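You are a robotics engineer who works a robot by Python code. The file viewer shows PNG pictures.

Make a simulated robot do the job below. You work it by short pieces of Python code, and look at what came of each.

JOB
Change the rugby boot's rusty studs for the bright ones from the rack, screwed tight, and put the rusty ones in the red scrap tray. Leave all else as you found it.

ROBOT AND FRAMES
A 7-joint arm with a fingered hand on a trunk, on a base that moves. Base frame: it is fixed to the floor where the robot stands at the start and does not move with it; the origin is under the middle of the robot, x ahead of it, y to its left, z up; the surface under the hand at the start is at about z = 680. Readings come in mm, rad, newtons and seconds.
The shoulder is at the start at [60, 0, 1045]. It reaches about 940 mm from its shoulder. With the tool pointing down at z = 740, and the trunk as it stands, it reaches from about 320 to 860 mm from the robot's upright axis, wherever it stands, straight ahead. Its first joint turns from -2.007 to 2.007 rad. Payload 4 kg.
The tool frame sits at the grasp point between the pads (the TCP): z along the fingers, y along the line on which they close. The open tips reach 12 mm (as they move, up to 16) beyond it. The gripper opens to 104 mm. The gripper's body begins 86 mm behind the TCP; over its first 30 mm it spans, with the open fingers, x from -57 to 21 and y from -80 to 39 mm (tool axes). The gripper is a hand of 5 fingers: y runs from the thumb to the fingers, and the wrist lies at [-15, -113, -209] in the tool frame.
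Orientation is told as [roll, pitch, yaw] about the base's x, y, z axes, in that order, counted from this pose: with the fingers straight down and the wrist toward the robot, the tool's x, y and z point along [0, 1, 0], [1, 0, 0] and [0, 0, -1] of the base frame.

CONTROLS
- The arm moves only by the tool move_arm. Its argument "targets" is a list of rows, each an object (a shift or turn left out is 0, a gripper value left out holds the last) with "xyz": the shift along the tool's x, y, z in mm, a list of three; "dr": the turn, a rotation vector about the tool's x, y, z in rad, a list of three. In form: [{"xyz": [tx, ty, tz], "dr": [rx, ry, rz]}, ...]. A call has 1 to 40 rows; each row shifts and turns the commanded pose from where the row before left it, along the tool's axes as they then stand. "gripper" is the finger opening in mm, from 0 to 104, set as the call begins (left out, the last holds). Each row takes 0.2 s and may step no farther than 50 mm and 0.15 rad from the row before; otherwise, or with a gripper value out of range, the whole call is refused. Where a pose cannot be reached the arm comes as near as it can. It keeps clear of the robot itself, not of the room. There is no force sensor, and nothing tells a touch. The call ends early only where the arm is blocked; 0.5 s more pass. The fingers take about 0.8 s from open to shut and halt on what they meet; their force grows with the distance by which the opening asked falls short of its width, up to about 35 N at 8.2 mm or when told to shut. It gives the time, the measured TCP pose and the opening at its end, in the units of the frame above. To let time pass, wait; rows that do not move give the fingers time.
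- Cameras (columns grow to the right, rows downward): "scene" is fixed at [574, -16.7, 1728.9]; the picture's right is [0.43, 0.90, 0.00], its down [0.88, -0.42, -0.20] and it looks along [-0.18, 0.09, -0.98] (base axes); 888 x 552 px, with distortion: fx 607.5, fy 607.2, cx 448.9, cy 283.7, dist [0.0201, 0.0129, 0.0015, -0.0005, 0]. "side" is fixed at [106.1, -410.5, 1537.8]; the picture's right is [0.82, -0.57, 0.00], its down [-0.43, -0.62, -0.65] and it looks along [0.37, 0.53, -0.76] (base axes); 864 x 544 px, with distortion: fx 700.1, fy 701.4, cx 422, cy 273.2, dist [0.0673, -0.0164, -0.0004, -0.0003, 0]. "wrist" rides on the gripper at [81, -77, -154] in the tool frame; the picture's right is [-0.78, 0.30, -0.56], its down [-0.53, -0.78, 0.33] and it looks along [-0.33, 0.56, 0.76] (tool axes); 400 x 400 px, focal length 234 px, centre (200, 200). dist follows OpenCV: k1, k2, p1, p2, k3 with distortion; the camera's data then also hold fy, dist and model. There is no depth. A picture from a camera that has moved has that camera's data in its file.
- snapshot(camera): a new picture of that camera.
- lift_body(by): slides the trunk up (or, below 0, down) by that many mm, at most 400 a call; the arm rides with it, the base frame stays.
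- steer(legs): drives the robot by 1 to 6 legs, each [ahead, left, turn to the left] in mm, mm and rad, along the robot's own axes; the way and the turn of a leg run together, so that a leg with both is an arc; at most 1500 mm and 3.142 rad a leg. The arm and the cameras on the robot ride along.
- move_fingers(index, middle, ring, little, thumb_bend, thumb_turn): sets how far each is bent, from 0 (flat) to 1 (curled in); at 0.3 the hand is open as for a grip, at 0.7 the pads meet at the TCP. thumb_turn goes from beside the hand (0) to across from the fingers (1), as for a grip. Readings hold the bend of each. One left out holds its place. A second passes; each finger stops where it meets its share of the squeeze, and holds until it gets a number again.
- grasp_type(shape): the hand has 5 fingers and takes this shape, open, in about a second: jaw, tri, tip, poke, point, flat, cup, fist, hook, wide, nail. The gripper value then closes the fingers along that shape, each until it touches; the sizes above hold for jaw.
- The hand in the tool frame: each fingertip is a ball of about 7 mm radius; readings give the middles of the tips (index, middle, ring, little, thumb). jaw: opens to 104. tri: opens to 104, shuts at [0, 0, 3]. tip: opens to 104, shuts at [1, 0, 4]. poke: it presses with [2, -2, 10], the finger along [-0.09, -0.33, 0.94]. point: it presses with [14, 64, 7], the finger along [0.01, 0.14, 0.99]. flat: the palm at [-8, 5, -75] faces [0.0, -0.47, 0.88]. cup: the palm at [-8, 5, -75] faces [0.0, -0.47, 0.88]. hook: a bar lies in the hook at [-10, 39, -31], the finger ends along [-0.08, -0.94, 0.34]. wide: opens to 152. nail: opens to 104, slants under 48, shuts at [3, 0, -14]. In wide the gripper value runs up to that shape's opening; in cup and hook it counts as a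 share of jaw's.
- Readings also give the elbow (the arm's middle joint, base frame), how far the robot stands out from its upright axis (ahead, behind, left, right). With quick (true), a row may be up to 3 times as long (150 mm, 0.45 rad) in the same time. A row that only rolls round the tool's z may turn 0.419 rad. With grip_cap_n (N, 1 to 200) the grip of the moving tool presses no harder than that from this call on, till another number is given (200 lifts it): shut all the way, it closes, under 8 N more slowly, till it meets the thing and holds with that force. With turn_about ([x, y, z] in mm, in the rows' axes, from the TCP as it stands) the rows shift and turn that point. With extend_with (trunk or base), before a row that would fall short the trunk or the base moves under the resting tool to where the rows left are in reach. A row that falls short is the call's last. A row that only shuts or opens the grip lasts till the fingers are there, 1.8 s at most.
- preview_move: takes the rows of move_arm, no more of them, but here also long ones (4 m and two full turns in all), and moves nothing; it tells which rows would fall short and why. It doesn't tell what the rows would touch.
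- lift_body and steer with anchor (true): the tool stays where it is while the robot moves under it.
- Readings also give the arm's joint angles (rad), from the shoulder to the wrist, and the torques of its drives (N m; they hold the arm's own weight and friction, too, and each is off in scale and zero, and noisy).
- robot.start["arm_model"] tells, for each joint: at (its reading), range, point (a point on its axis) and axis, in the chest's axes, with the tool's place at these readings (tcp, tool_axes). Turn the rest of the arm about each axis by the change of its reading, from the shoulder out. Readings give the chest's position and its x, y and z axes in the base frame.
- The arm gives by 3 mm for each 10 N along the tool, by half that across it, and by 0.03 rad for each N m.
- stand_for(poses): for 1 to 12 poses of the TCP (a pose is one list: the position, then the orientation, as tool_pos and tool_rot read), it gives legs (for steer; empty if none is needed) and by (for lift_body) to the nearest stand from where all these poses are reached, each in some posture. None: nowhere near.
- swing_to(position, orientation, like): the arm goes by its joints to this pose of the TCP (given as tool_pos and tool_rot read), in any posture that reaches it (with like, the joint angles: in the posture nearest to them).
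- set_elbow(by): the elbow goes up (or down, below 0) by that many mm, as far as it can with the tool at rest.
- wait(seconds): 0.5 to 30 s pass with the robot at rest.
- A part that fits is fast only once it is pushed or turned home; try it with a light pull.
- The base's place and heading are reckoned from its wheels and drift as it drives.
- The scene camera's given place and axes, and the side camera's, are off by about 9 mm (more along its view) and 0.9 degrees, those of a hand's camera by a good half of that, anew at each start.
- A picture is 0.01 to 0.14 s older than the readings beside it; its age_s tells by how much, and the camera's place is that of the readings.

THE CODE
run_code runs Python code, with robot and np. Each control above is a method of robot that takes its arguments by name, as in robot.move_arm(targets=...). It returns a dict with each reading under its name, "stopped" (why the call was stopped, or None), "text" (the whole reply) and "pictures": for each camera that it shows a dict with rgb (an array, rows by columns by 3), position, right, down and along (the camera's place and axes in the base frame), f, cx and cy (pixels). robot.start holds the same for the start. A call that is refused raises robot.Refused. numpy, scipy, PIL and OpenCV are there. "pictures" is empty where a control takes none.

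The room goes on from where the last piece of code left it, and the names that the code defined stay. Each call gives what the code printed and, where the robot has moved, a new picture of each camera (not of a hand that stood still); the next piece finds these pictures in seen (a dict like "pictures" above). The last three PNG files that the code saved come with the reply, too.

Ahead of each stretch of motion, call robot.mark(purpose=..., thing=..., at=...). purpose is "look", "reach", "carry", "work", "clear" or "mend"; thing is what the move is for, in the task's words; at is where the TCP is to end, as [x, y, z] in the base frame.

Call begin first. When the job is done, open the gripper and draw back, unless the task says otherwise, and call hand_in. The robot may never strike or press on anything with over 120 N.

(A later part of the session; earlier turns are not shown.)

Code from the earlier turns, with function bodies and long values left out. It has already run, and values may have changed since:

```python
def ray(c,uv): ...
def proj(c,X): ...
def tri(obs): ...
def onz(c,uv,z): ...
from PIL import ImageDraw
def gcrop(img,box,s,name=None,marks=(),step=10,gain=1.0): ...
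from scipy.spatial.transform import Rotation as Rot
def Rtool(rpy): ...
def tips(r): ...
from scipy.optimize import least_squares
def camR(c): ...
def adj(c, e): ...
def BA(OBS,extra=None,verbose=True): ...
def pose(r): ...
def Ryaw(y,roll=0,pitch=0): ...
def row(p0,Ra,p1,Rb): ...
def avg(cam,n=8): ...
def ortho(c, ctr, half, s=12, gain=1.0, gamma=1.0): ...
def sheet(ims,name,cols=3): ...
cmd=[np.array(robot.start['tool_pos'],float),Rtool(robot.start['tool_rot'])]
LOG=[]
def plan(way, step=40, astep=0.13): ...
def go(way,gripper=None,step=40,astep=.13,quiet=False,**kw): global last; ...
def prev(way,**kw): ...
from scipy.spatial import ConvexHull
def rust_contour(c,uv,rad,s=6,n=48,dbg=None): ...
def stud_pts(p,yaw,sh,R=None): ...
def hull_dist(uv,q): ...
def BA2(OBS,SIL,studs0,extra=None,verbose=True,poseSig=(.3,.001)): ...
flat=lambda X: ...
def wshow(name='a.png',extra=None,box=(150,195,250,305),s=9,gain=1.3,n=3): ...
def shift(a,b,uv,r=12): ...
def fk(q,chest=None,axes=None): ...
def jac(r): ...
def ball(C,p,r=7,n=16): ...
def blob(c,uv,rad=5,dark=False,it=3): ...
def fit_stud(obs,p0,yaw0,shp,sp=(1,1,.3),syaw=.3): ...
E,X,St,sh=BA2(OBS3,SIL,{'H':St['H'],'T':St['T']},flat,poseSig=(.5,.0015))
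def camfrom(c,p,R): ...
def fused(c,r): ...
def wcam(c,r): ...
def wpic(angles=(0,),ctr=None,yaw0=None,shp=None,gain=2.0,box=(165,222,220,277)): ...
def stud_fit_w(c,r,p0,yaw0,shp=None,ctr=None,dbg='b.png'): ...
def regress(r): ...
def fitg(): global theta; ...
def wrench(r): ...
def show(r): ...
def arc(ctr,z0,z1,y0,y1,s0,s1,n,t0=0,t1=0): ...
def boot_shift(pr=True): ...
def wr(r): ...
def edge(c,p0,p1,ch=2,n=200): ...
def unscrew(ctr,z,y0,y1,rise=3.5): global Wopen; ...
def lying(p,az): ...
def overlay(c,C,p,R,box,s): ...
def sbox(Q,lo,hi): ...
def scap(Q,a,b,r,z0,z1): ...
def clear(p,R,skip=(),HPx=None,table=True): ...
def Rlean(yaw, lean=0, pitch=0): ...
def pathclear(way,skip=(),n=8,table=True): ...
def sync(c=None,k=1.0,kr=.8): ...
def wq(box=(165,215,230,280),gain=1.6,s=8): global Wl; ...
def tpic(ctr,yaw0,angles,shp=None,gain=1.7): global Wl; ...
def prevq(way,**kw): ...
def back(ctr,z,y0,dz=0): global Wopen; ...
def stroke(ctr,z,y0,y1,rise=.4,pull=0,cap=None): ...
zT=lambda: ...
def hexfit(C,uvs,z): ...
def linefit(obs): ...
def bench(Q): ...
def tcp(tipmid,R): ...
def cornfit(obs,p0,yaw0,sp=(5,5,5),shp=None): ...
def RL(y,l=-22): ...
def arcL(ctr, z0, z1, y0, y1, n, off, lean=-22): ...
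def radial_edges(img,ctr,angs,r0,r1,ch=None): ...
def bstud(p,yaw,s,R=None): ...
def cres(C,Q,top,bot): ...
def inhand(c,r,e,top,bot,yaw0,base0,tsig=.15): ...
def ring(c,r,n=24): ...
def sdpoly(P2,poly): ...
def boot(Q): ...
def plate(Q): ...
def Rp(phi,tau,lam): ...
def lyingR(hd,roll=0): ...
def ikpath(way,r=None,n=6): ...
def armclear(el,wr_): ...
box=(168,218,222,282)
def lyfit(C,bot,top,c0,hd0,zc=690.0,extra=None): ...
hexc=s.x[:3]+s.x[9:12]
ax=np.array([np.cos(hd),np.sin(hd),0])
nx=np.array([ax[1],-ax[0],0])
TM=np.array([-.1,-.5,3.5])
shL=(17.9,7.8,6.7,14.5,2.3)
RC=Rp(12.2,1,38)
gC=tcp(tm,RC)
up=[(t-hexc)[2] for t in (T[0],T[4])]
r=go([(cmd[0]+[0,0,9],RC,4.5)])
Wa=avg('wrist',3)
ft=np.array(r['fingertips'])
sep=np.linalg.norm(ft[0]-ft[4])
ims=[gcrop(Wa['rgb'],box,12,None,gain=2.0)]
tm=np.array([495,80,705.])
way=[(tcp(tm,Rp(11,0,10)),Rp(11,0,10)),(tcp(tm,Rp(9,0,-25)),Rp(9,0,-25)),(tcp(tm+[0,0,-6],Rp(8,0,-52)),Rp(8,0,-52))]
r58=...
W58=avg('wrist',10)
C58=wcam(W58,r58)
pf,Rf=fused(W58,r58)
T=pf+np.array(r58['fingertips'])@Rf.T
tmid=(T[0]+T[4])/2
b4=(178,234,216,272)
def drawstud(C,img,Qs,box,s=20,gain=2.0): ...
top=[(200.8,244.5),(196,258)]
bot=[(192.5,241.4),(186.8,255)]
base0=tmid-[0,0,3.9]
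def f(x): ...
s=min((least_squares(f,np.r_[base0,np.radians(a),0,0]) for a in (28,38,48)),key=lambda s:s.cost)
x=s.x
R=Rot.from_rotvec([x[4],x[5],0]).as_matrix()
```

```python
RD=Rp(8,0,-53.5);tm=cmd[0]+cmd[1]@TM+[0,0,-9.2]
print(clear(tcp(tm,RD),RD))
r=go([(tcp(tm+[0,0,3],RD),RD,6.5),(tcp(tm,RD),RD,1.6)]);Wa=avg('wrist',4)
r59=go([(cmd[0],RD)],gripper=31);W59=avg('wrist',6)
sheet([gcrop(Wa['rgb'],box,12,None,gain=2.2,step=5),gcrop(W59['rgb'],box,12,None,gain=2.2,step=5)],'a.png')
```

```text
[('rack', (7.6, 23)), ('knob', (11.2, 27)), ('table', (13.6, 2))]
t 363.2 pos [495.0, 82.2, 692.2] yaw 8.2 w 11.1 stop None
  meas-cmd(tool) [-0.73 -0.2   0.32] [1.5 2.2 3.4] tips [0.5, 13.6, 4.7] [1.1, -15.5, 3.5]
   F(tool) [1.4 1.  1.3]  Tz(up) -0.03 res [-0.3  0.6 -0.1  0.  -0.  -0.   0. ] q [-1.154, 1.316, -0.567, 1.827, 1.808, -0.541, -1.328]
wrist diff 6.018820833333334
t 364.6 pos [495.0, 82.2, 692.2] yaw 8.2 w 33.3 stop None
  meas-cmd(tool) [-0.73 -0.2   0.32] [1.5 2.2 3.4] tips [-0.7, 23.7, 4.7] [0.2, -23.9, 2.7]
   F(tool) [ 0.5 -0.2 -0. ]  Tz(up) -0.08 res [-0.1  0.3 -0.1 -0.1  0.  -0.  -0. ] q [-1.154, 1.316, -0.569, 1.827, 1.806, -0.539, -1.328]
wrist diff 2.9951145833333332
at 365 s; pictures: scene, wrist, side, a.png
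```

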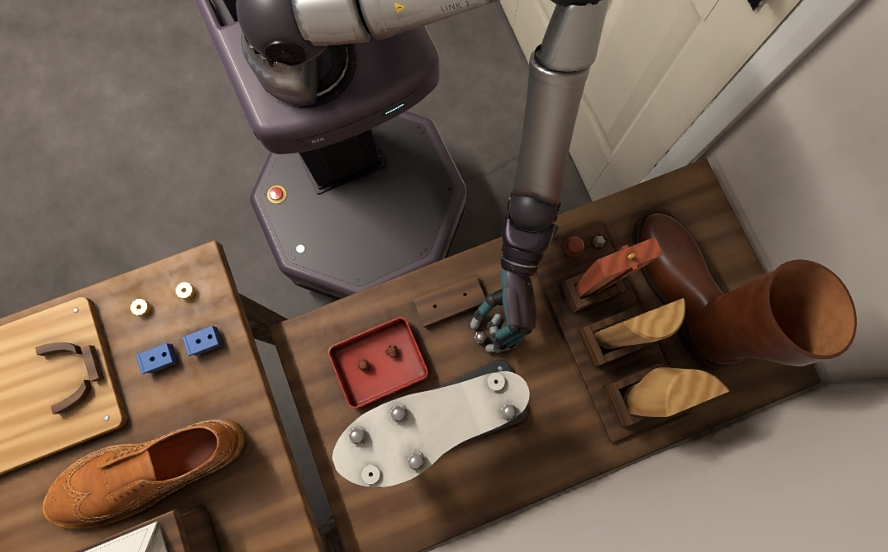

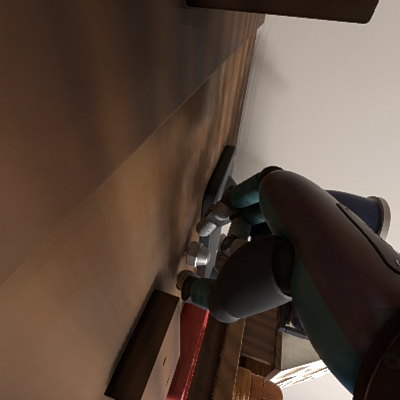

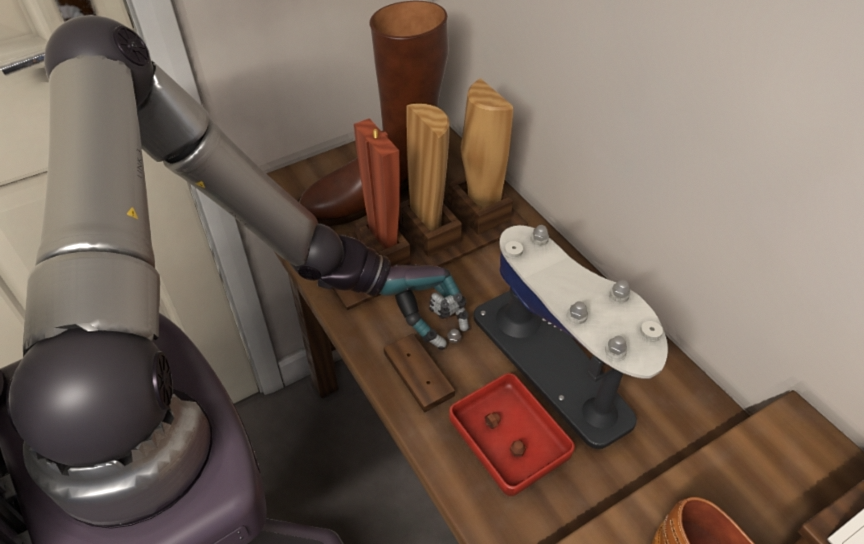

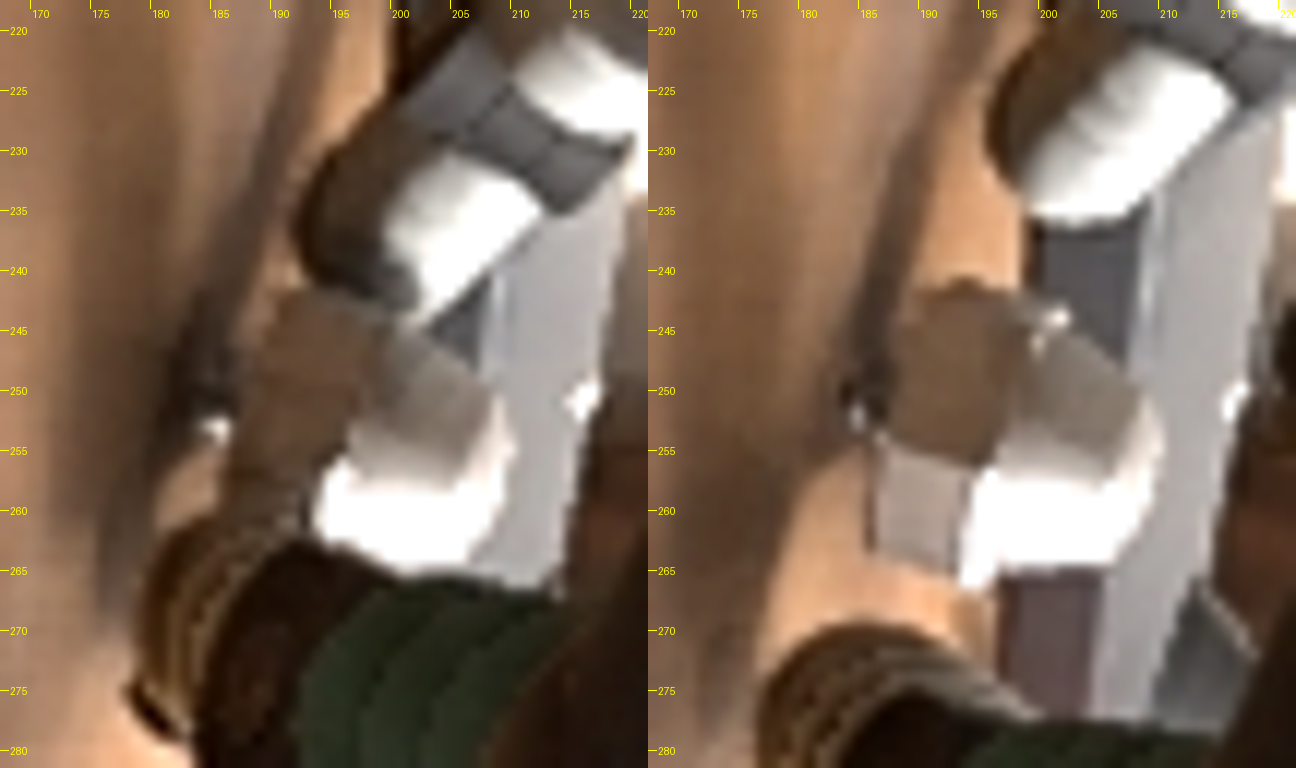

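```python
C59=wcam(W59,r59);shB=np.array([17.9,7.8,5.8,16.5])
print(cornfit([(C59,[(199.8,244.8),(195.8,256.8),(193.5,266.3)],[(190.3,242),(186.7,254),(185.8,263.5)],1)],np.array([493.5,79,685.2]),40,(1,1,1)))
sc=avg('scene',10);sd=avg('side',10);Cs=adj(sc,E['scene']);Cd=adj(sd,E['side'])
ims=[]
for C in (Cs,Cd):
    u,v=proj(C,[493.5,79,692])[0].astype(int);ims.append(gcrop(C['rgb'],(u-14,v-14,u+14,v+14),22,None,proj(C,stud_pts(np.array([493.5,79,685.2]),np.radians(42),shB)[6:12]),gain=1.8,step=5))
hs=blob(sc,(496,382),3,dark=True);hd_=blob(sd,(514.5,247.5),3,dark=True);print(hs,hd_,tri([(Cs,hs),(Cd,hd_)]),onz(Cs,hs,856.3),onz(Cd,hd_,856.3))
sheet(ims,'a.png')
RE=Rlean(-18)
tm=cmd[0]+cmd[1]@TM
way=[(tcp(tm+[0,0,22],Rp(6,0,-48)),Rp(6,0,-48),12),(tcp([493.5,79,714],Rp(-8,0,-20)),Rp(-8,0,-20)),(tcp([493.5,79,708],RE),RE)]
pathclear(way+[(tcp([493.5,79,689.5],RE),RE)]);prevq(way)
for q,el,w_ in ikpath(way): print(q.round(2),el.round(),w_.round(),armclear(el,w_))
```

```text
(array([493.64,  78.81, 686.35]), np.float64(43.3), 0.36)
scene diff 0.7985764296905601
side diff 0.8382899021877269
[495.54 381.23] [513.5  247.09] (array([569.52,  54.56, 856.88]), [0.1, 0.1]) [569.58  54.55 856.3 ] [569.86  55.02 856.3 ]
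  seg [495.  83. 714.] (np.float64(0.12), ('rack', (8.8, 23)))
  seg [494.  80. 717.] (np.float64(1.0), ('boot', (24.4, 2)))
  seg [494.  79. 712.] (np.float64(1.0), ('post1', (19.2, 2)))
  seg [494.  79. 693.] (np.float64(1.0), ('rack', (13.6, 23)))
10 every row is in reach
[-1.13  1.21 -0.59  1.88  1.8  -0.47 -1.33] [ 201.  298. 1162.] [368. 215. 865.] [(76.4, 'red'), (119.4, 'knob')]
[-1.01  1.07 -0.66  1.99  1.21 -0.12 -0.48] [ 224.  261. 1208.] [390. 153. 919.] [(84.5, 'red'), (155.6, 'tree2')]
[-0.44  0.88 -0.16  2.07  0.71 -0.42 -0.05] [ 305.  117. 1262.] [382. 100. 920.] [(130.0, 'red'), (152.6, 'boot')]
at 365 s; pictures: scene, wrist, side, a.png
```

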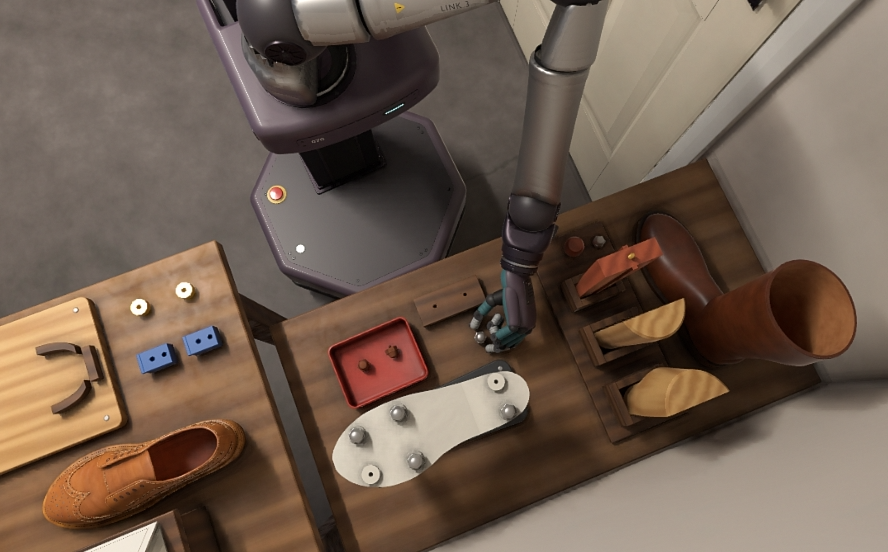

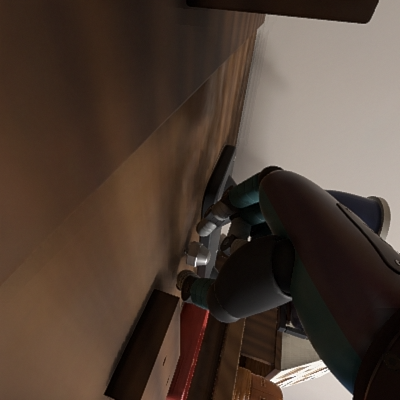

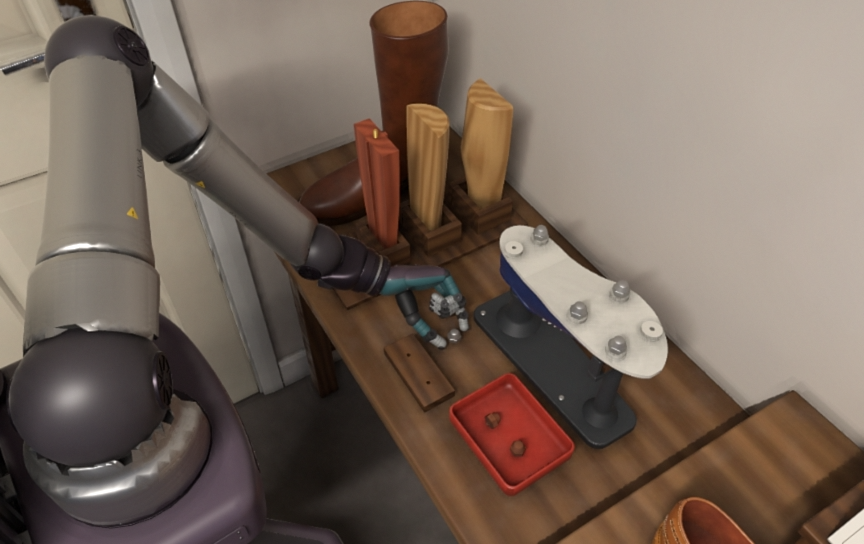

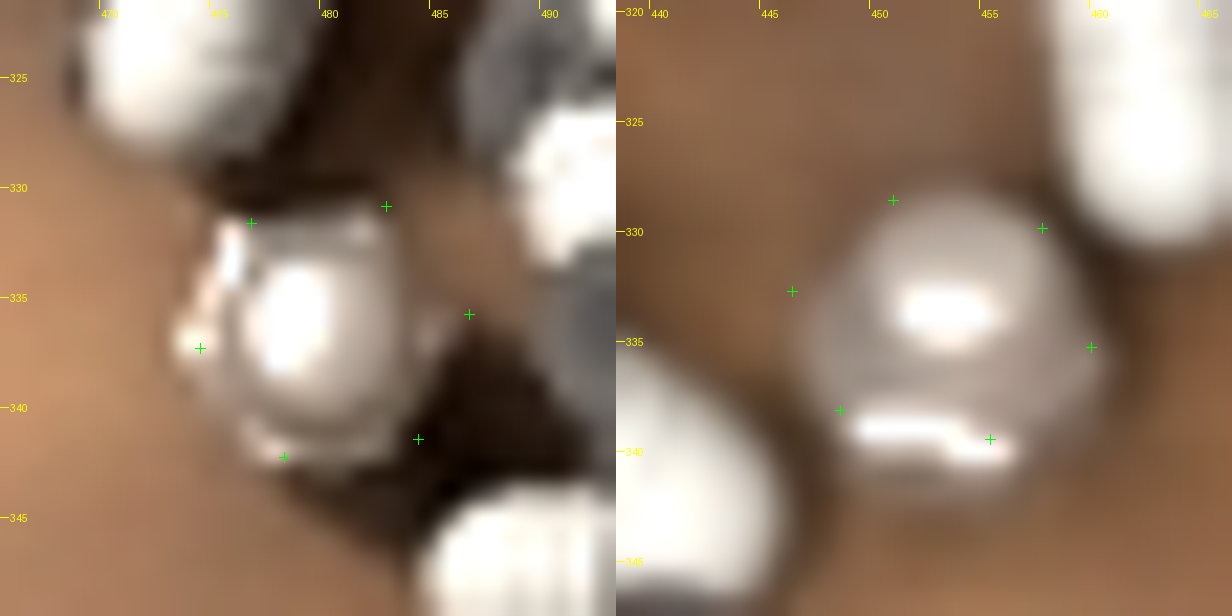

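```python
RE=Rlean(-21)
way=[(tcp(tm+[0,0,22],Rp(6,0,-48)),Rp(6,0,-48),12),(tcp([493.3,78,714],Rp(-9,0,-20)),Rp(-9,0,-20)),(tcp([493.3,78,707],RE),RE)]
robot.mark(purpose='reach',thing='bright stud standing before the stand',at=[493.3,78,693])
r60=go(way);print(r60['elbow'])
W60=avg('wrist',6);C60=wcam(W60,r60);L4=np.array([493.3,78,685.5])
u,v=proj(C60,L4+[0,0,8])[0].astype(int);b5=(u-20,v-20,u+20,v+20)
sheet([gcrop(W60['rgb'],b5,18,None,gain=2,step=5),drawstud(C60,W60['rgb'],[bstud(L4,np.radians(39),shL)],b5,18)],'a.png')
```

```text
t 367.4 pos [493.8, 80.3, 711.2] yaw -20.7 w 32.6 stop None
  meas-cmd(tool) [ 2.23 -0.85 -0.7 ] [ 1.5 -1.6  4.5] tips [-0.7, 23.7, 4.7] [-0.3, -22.6, 3.7]
   F(tool) [-0.5  1.3  2.7]  Tz(up) 0.08 res [ 0.2  0.8 -0.3  0.3  0.1  0.1 -0. ] q [-1.208, 1.368, -1.026, 2.07, 2.276, 0.485, -0.949]
[182.7, 321.8, 1108.1]
wrist diff 3.4172583333333333
at 367 s; pictures: scene, wrist, side, a.png
```

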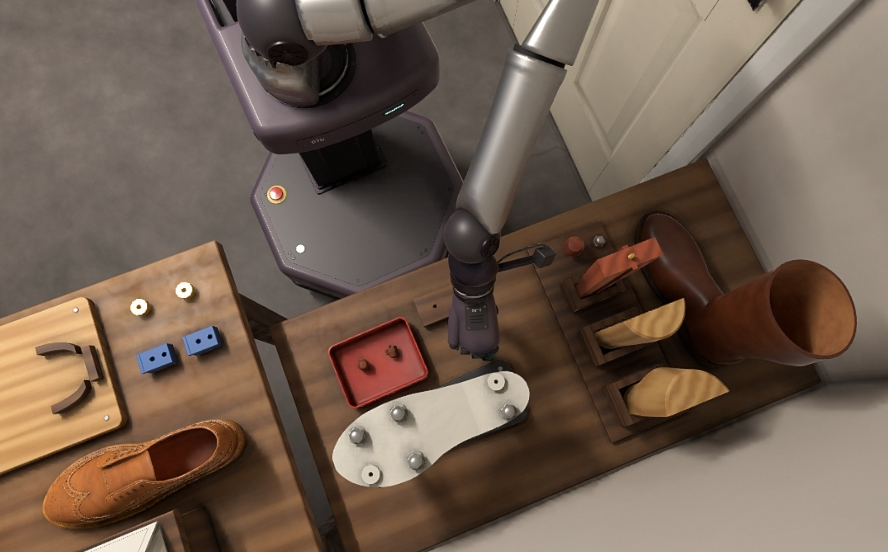

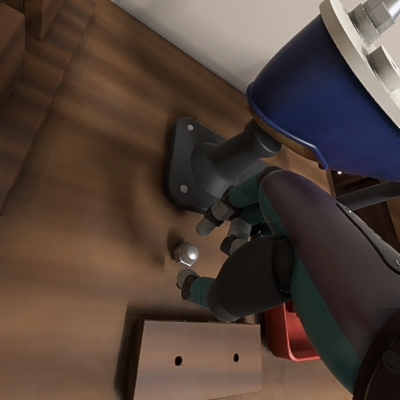

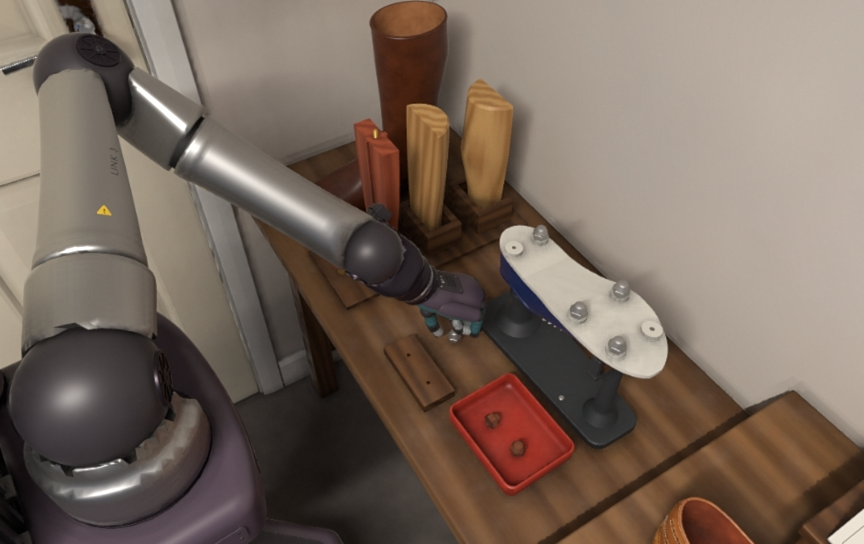

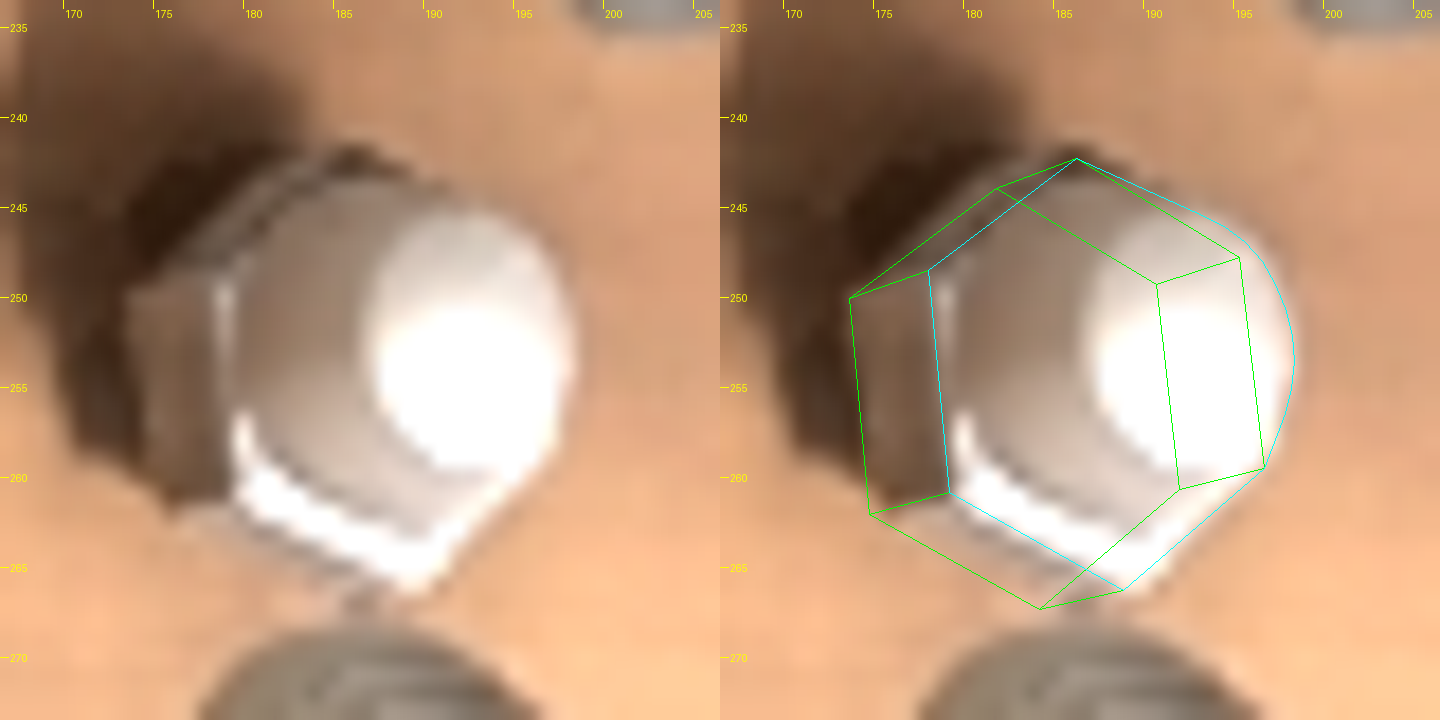

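```python
Hk3=np.array([569.6,54.6,856.5])
for p,R,r in LOG:
    if np.hypot(p[0]-569,p[1]-54)<6 and p[2]<875 and r['clock']>60 and r['clock']<110: print(r['clock'],r['tool_pos'],round(np.degrees(r['tool_rot'][2])),r['joint angles'],r['elbow'],r['gripper_width'])
wayH=[(tcp([493.3,78,689.5],RE),RE),((480,72,760),RE),((480,65,860),Rlean(-28)),((530,58,905),Rlean(-34)),((569.6,54.6,890),Rlean(-36)),((569.6,54.6,868),Rlean(-36))]
pathclear(wayH)
arcs=[((569.6,54.6,868),Rlean(y)) for y in (-66,-96,-126,-156,-126,-96,-66,-36)]
rows,_,_=plan(wayH+arcs,step=300,astep=1);print(robot.preview_move(targets=rows)['text'][:600])
for q,el,w_ in ikpath(wayH+arcs): print(q.round(2),el.round(),w_.round(),armclear(el,w_))
```

```text
63.9 [570.6, 52.9, 867.3] -161 [0.049, 1.084, 0.483, 0.963, 2.709, -1.833, 0.047] [367.2, -13.4, 1208.3] 35.2
65.6 [570.1, 53.0, 866.9] -161 [0.049, 1.084, 0.483, 0.963, 2.709, -1.833, 0.047] [367.2, -13.4, 1208.3] 12.6
69.6 [568.5, 52.5, 868.1] -36 [0.243, 0.663, 0.641, 1.847, 1.716, -0.84, -1.213] [265.9, -50.2, 1319.8] 10.1
74.2 [572.9, 53.3, 867.5] -161 [0.054, 1.089, 0.499, 0.955, 2.695, -1.84, 0.047] [370.4, -16.8, 1204.9] 33.8
76.0 [572.5, 53.8, 867.3] -161 [0.054, 1.091, 0.499, 0.955, 2.697, -1.841, 0.049] [369.3, -15.5, 1204.5] 13.4
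80.0 [569.6, 53.8, 868.1] -36 [0.243, 0.665, 0.639, 1.845, 1.717, -0.838, -1.218] [271.0, -52.3, 1317.4] 13.1
84.8 [572.4, 52.6, 868.1] -161 [0.056, 1.091, 0.501, 0.949, 2.698, -1.841, 0.045] [369.2, -15.3, 1207.0] 33.4
86.8 [572.4, 54.3, 867.1] -161 [0.056, 1.093, 0.501, 0.949, 2.698, -1.841, 0.045] [369.2, -15.3, 1207.0] 17.0
90.6 [569.3, 53.6, 869.3] -36 [0.251, 0.672, 0.654, 1.838, 1.721, -0.855, -1.223] [269.3, -52.4, 1317.8] 15.6
91.4 [571.5, 54.4, 873.3] -36 [0.255, 0.665, 0.66, 1.834, 1.731, -0.859, -1.237] [268.7, -55.3, 1319.8] 14.9
96.0 [573.2, 52.5, 868.6] -163 [0.056, 1.089, 0.485, 0.946, 2.724, -1.84, 0.066] [371.1, -17.7, 1206.5] 33.1
96.7 [568.0, 54.7, 865.2] -161 [0.051, 1.084, 0.489, 0.97, 2.712, -1.826, 0.052] [368.1, -16.5, 1209.1] 33.1
98.2 [568.4, 55.9, 864.6] -161 [0.051, 1.084, 0.489, 0.969, 2.712, -1.826, 0.052] [369.6, -16.5, 1205.2] 14.5
101.8 [568.6, 53.5, 865.7] -36 [0.262, 0.681, 0.668, 1.845, 1.702, -0.86, -1.206] [272.3, -56.1, 1317.7] 13.1
102.4 [568.6, 53.8, 866.2] -36 [0.262, 0.679, 0.668, 1.845, 1.705, -0.859, -1.21] [269.6, -58.7, 1316.9] 12.7
106.2 [570.8, 54.7, 865.2] -161 [0.065, 1.094, 0.525, 0.962, 2.684, -1.838, 0.07] [370.6, -20.9, 1201.9] 33.6
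106.9 [570.5, 55.0, 865.5] -161 [0.065, 1.093, 0.527, 0.963, 2.684, -1.836, 0.07] [370.6, -21.2, 1205.0] 18.0
  seg [494.  78. 693.] (np.float64(1.0), ('rack', (13.8, 23)))
  seg [480  72 760] (np.float64(0.12), ('rack', (18.5, 23)))
  seg [480  65 860] (np.float64(0.62), ('boot', (25.7, 2)))
  seg [530  58 905] (np.float64(0.62), ('boot', (34.9, 0)))
  seg [570.  55. 890.] (np.float64(1.0), ('studs', (13.2, 0)))
  seg [570.  55. 868.] (np.float64(1.0), ('studs', (1.0, 1)))
every row is in reach
fingertips at the last pose, as now bent (base frame): [[587.0, 42.0, 865.0], [561.0, 51.0, 916.0], [548.0, 39.0, 923.0], [541.0, 30.0, 930.0], [550.0, 69.0, 865.0]]
[-1.2   1.42 -1.01  2.04  2.32  0.49 -0.95] [ 186.  324. 1091.] [383. 104. 902.] [(124.7, 'red'), (146.8, 'boot')]
[-1.23  1.21 -1.09  2.16  2.12  0.46 -0.94] [ 169.  310. 1164.] [369.  98. 969.] [(141.7, 'red'), (185.2, 'boot')]
[-1.33  0.9  -1.27  2.16  1.25  0.36 -0.22] [ 126.  267. 1257.] [ 373.  105. 1069.] [(176.8, 'red'), (233.6, 'tree2')]
[-1.28  1.03 -1.43  1.96  1.07  0.62  0.04] [ 146.  288. 1220.] [ 428.  109. 1114.] [(186.0, 'red'), (225.0, 'tree2')]
[-1.16  1.1  -1.38  1.83  1.08  0.64  0.11] [ 185.  288. 1197.] [ 469.  109. 1099.] [(167.7, 'red'), (193.9, 'tree2')]
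[-1.14  1.13 -1.33  1.84  1.12  0.6   0.09] [ 191.  289. 1190.] [ 469.  109. 1077.] [(150.9, 'red'), (178.2, 'tree2')]
[-1.15  1.39 -1.51  1.65  0.94  1.01  0.81] [ 201.  315. 1103.] [ 510.  152. 1077.] [(122.1, 'red'), (140.4, 'tree2')]
[-1.02  1.48 -1.57  1.4   0.86  1.42  1.34] [ 242.  299. 1071.] [ 566.  169. 1077.] [(104.9, 'red'), (123.1, 'tree2')]
[-0.85  1.49 -1.57  1.16  0.87  1.78  1.81] [ 291.  263. 1067.] [ 624.  155. 1077.] [(100.4, 'red'), (113.1, 'wall')]
[-0.67  1.48 -1.53  0.97  1.01  2.05  2.3 ] [ 333.  218. 1072.] [ 667.  114. 1077.] [(67.9, 'wall'), (108.9, 'red')]
[-0.85  1.49 -1.57  1.16  0.88  1.78  1.81] [ 291.  263. 1066.] [ 624.  155. 1077.] [(100.1, 'red'), (113.1, 'wall')]
[-1.02  1.48 -1.57  1.4   0.86  1.42  1.34] [ 242.  299. 1071.] [ 566.  169. 1077.] [(104.7, 'red'), (123.1, 'tree2')]
[-1.15  1.39 -1.51  1.65  0.95  1.02  0.81] [ 201.  316. 1101.] [ 510.  152. 1077.] [(121.9, 'red'), (140.4, 'tree2')]
[-1.15  1.13 -1.33  1.84  1.13  0.6   0.09] [ 191.  290. 1188.] [ 469.  109. 1077.] [(150.9, 'red'), (178.2, 'tree2')]
at 367 s; pictures: scene, wrist, side
```

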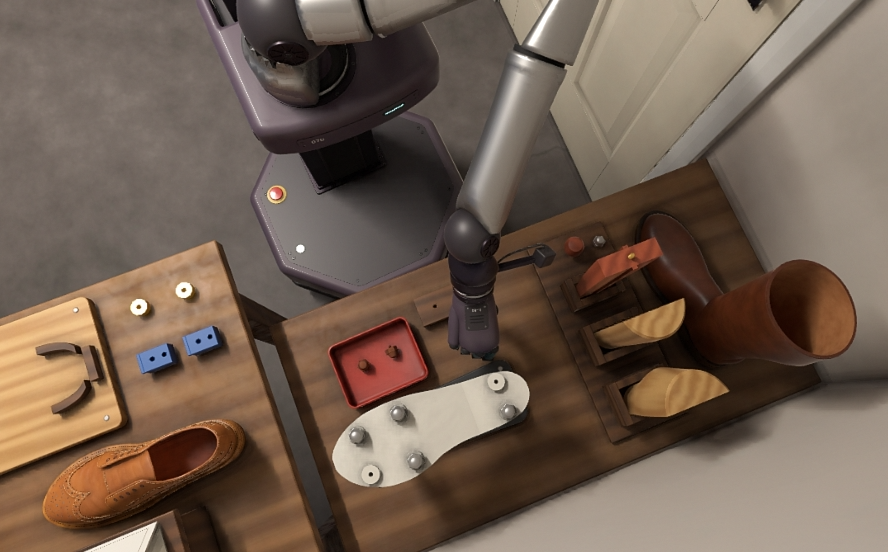

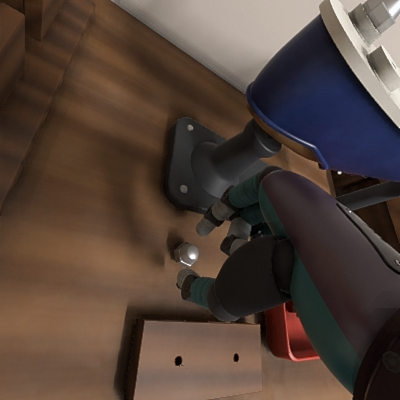

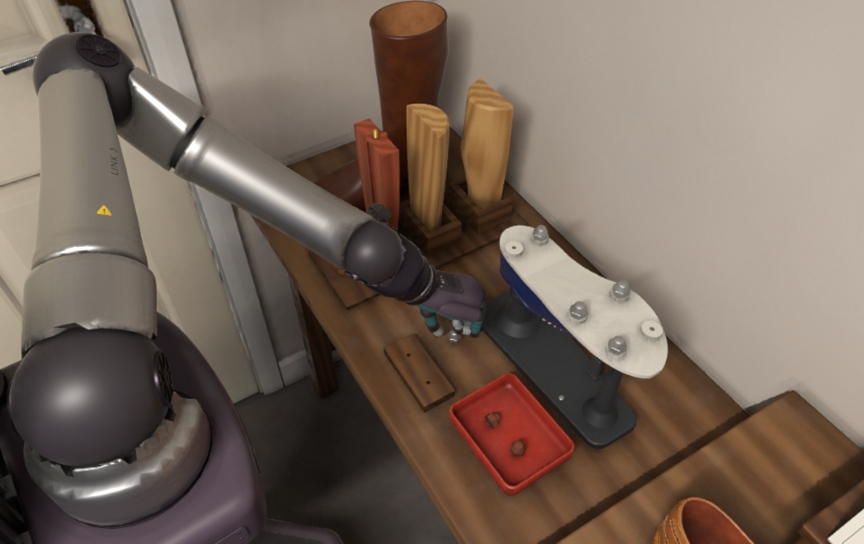

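```python
sync(W60,k=.75,kr=.7)
L4=np.array([493.3,77.9,685.7]);RE=Rp(-21,-3,0);TM=np.array([0,-.5,3.7])
gE=tcp(L4+[0,0,4.4],RE)
r61=go([(gE+[0,0,6],RE,12),(gE,RE,6)],gripper=28)
W61=avg('wrist',5);C61=wcam(W61,r61);pf,Rf=fused(W61,r61);T=pf+np.array(r61['fingertips'])@Rf.T;print('tips rel',(T[[0,4]]-L4).round(1),((T[0]+T[4])/2-L4).round(1))
im=drawstud(C61,W61['rgb'],[bstud(L4,np.radians(39),shL)],box,12);
sheet([gcrop(W61['rgb'],box,12,None,gain=2,step=5),im,gcrop(W61['rgb'],box,12,None,np.vstack([proj(C61,ball(C61,T[0])),proj(C61,ball(C61,T[4]))]),gain=2)],'a.png')
```

```text
sync [-0.05  2.41  0.74] [-0.  -2.2  3.8]
t 368.3 pos [492.1, 77.1, 695.5] yaw -21.0 w 30.0 stop None
  meas-cmd(tool) [-1.18 -1.05 -1.73] [-2.3  2.3  0.4] tips [0.0, 21.2, 4.7] [-0.4, -21.7, 2.4]
   F(tool) [0.2 0.5 1.8]  Tz(up) 0.03 res [-0.6  0.9 -0.1  0.1  0.  -0.  -0. ] q [-1.258, 1.478, -1.026, 2.072, 2.417, 0.501, -0.969]
wrist diff 3.590908333333333
tips rel [[ 19.1  -9.    5.5]
 [-21.1   6.    5.6]] [-1.  -1.5  5.6]
at 368 s; pictures: scene, wrist, side, a.png
```

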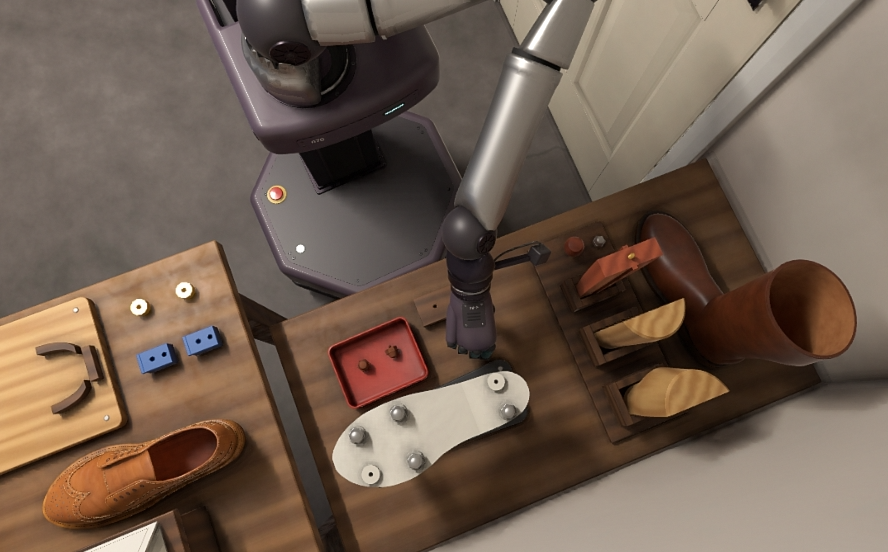

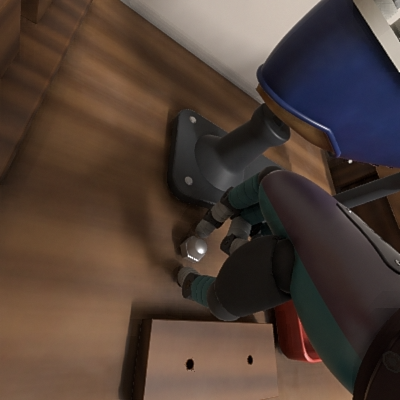

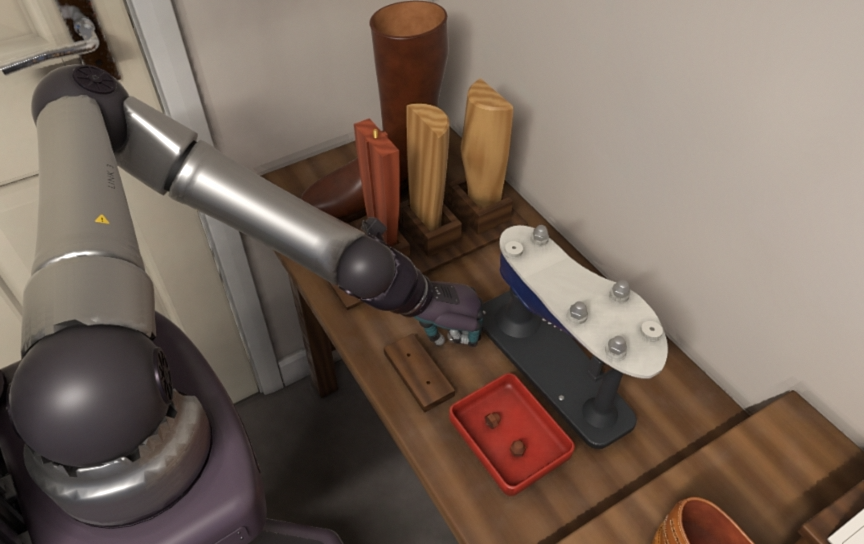

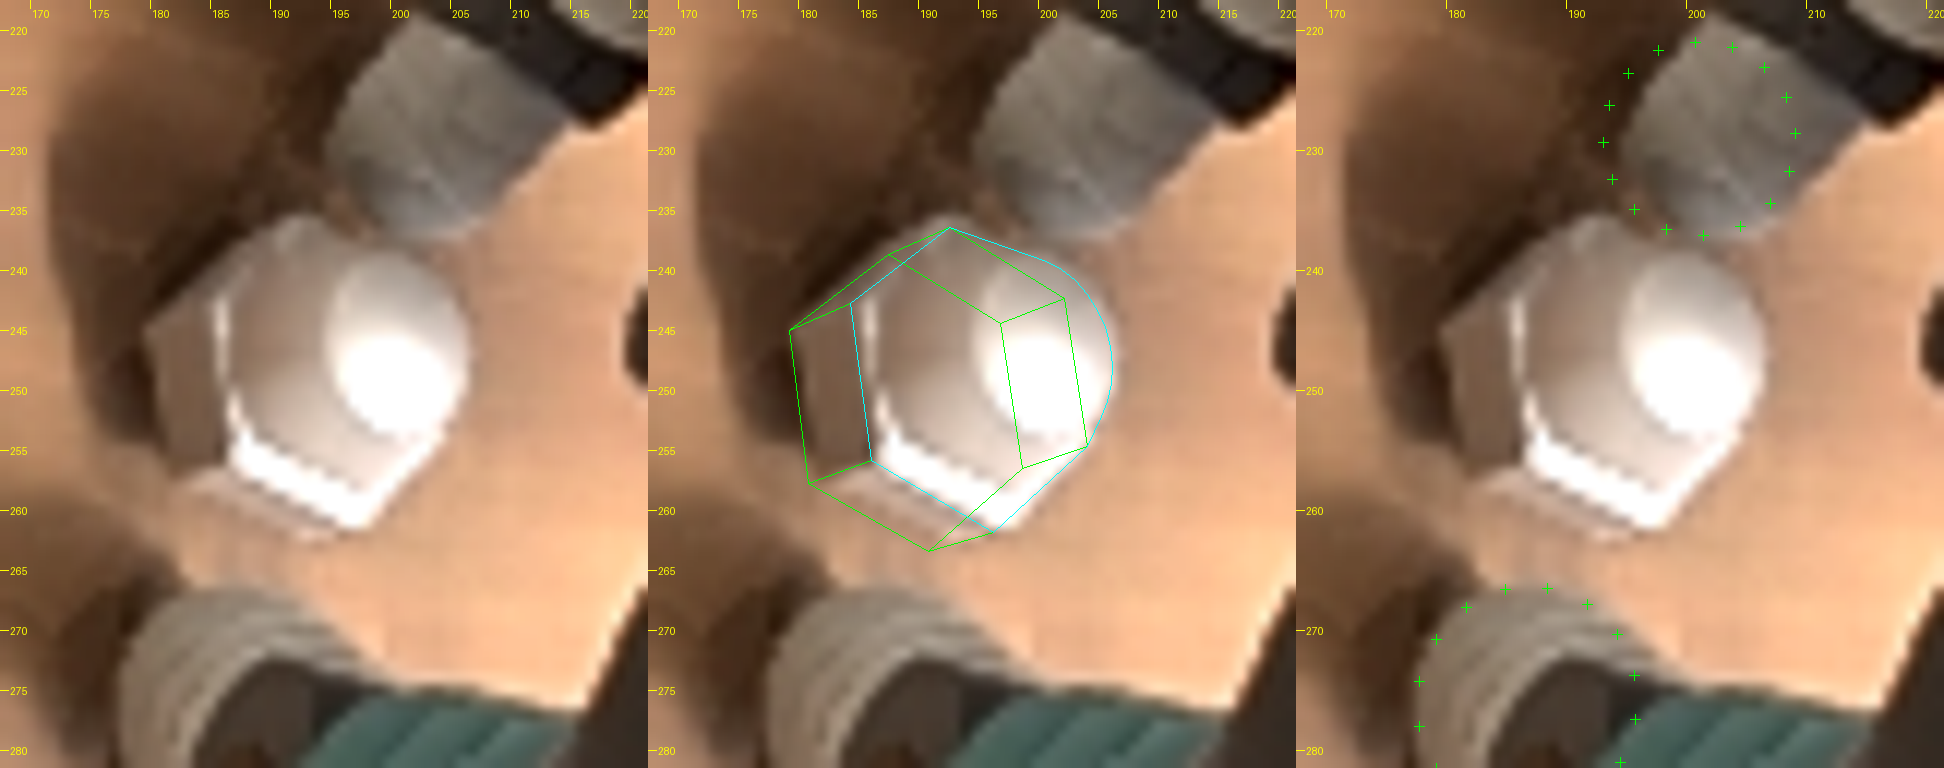

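```python
g=cmd[0]+[1.2,1.3,-1.3]
r=go([(g,RE)],quiet=True);Wa=avg('wrist',3);ra=r
r62=go([(g,RE)],gripper=0,grip_cap_n=4);W62=avg('wrist',4)
pf,Rf=fused(W62,r62);T=pf+np.array(r62['fingertips'])@Rf.T;print('tips rel',(T[[0,4]]-L4).round(1),((T[0]+T[4])/2-L4).round(1))
r63=go([(g+[0,0,14],RE,7)]);W63=avg('wrist',4)
sheet([gcrop(w_['rgb'],box,12,None,gain=2,step=5) for w_ in (Wa,W62,W63)],'a.png')
```

```text
wrist diff 2.1816291666666667
t 370.5 pos [494.4, 77.7, 693.2] yaw -21.0 w 16.7 stop None
  meas-cmd(tool) [-1.44  0.17 -0.67] [-2.3  2.3  0.4] tips [0.4, 11.9, 4.0] [0.6, -16.3, 2.7]
   F(tool) [0.3 1.4 2.9]  Tz(up) 0.00 res [-0.6  1.1 -0.2  0.   0.  -0.   0. ] q [-1.253, 1.478, -1.023, 2.063, 2.414, 0.496, -0.965]
wrist diff 1.8726729166666667
tips rel [[ 12.7  -4.1   3.6]
 [-13.6   6.2   3.5]] [-0.5  1.   3.6]
t 371.5 pos [494.6, 76.5, 706.3] yaw -21.0 w 16.2 stop None
  meas-cmd(tool) [-2.48  0.74  0.27] [-2.3  2.3  0.4] tips [0.4, 11.9, 4.0] [-0.3, -17.3, 2.2]
   F(tool) [-0.3 -0.5 -0.2]  Tz(up) 0.00 res [ 0.   0.1 -0.2 -0.1 -0.1  0.   0. ] q [-1.253, 1.436, -1.042, 2.082, 2.374, 0.494, -0.965]
wrist diff 2.357014583333333
at 371 s; pictures: scene, wrist, side, a.png
```

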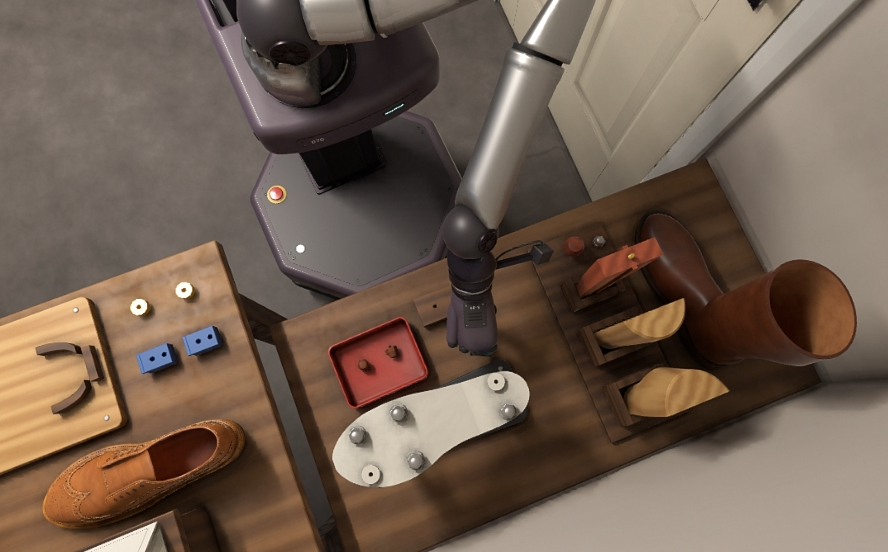

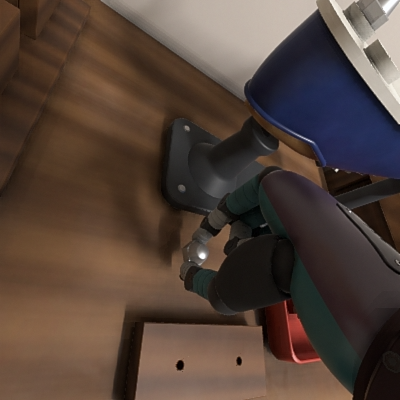

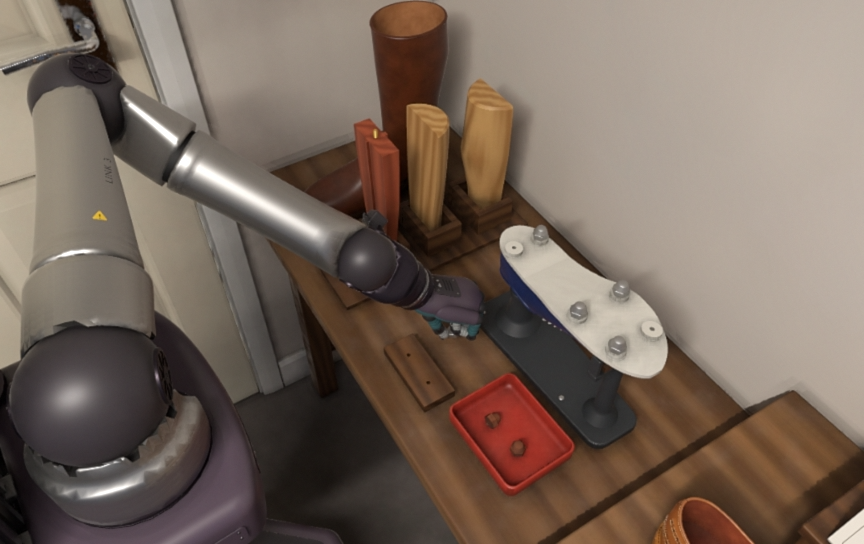

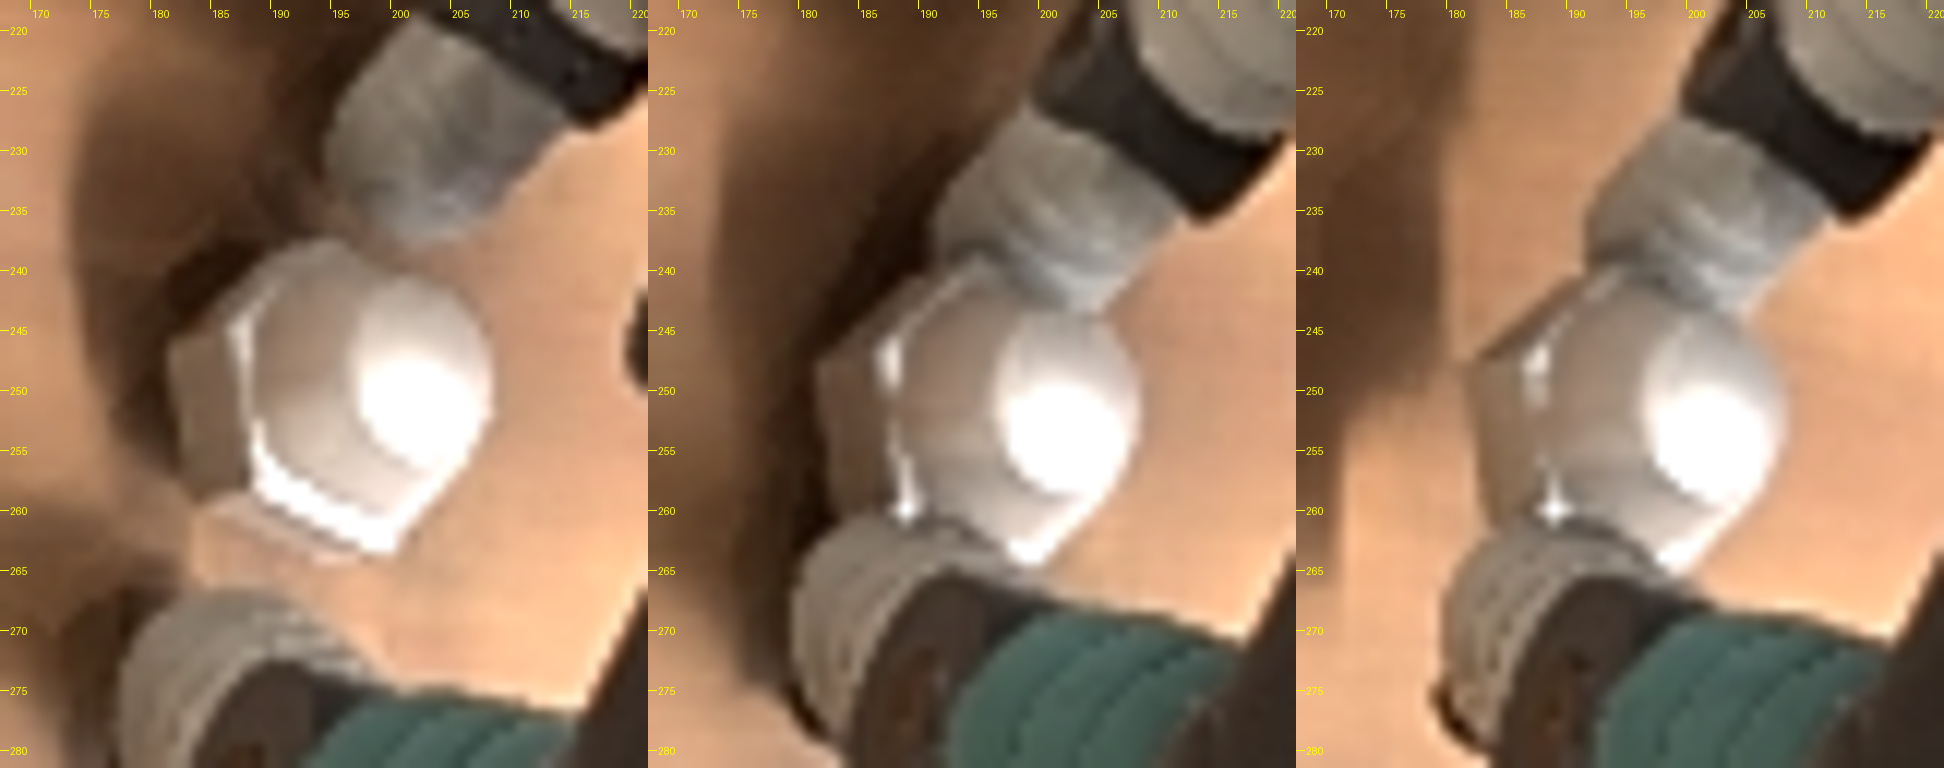

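```python
RH=Rp(-40,-3,0);off=np.array([0,-1.5,7.6])
way=[((482,73,760),RE),((480,66,855),Rp(-28,-3,0)),((505,61,895),Rp(-34,-3,0)),((552,56,897),RH),(Hk3+[0,0,19]-RH@off,RH,15)]
pathclear(way);prevq(way)
robot.mark(purpose='carry',thing='bright stud to the heel socket',at=list(Hk3+[0,0,4]-RH@off))
r64=go(way);print(r64['elbow'])
W64=avg('wrist',10);C64=wcam(W64,r64);pf,Rf=fused(W64,r64);print(pf-cmd[0],pf+Rf@off)
sheet([gcrop(W64['rgb'],(160,228,215,278),18,None,proj(C64,[Hk3]),gain=1.25,step=5)],'a.png')
```

```text
seg [482  73 760] (np.float64(0.38), ('boot', (18.9, 2)))
  seg [480  66 855] (np.float64(0.12), ('boot', (26.1, 2)))
  seg [505  61 895] (np.float64(0.25), ('boot', (38.4, 1)))
  seg [552  56 897] (np.float64(1.0), ('studs', (32.4, 0)))
  seg [570.  54. 883.] (np.float64(1.0), ('studs', (10.8, 0)))
11 every row is in reach
t 374.2 pos [570.4, 53.3, 884.2] yaw -39.9 w 15.5 stop None
  meas-cmd(tool) [-0.48  0.4  -1.01] [-1.2  0.2  2.1] tips [0.4, 11.9, 4.0] [1.1, -15.9, 3.4]
   F(tool) [1.7 2.6 3.5]  Tz(up) 0.15 res [ 0.3  0.6 -0.5 -0.1  0.1  0.1 -0. ] q [-1.199, 1.175, -1.408, 1.84, 1.075, 0.634, 0.22]
[178.6, 299.5, 1172.5]
wrist diff 1.8002645833333333
[ 0.31 -1.07  0.98] [569.9   53.53 876.48]
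at 374 s; pictures: scene, wrist, side, a.png
```

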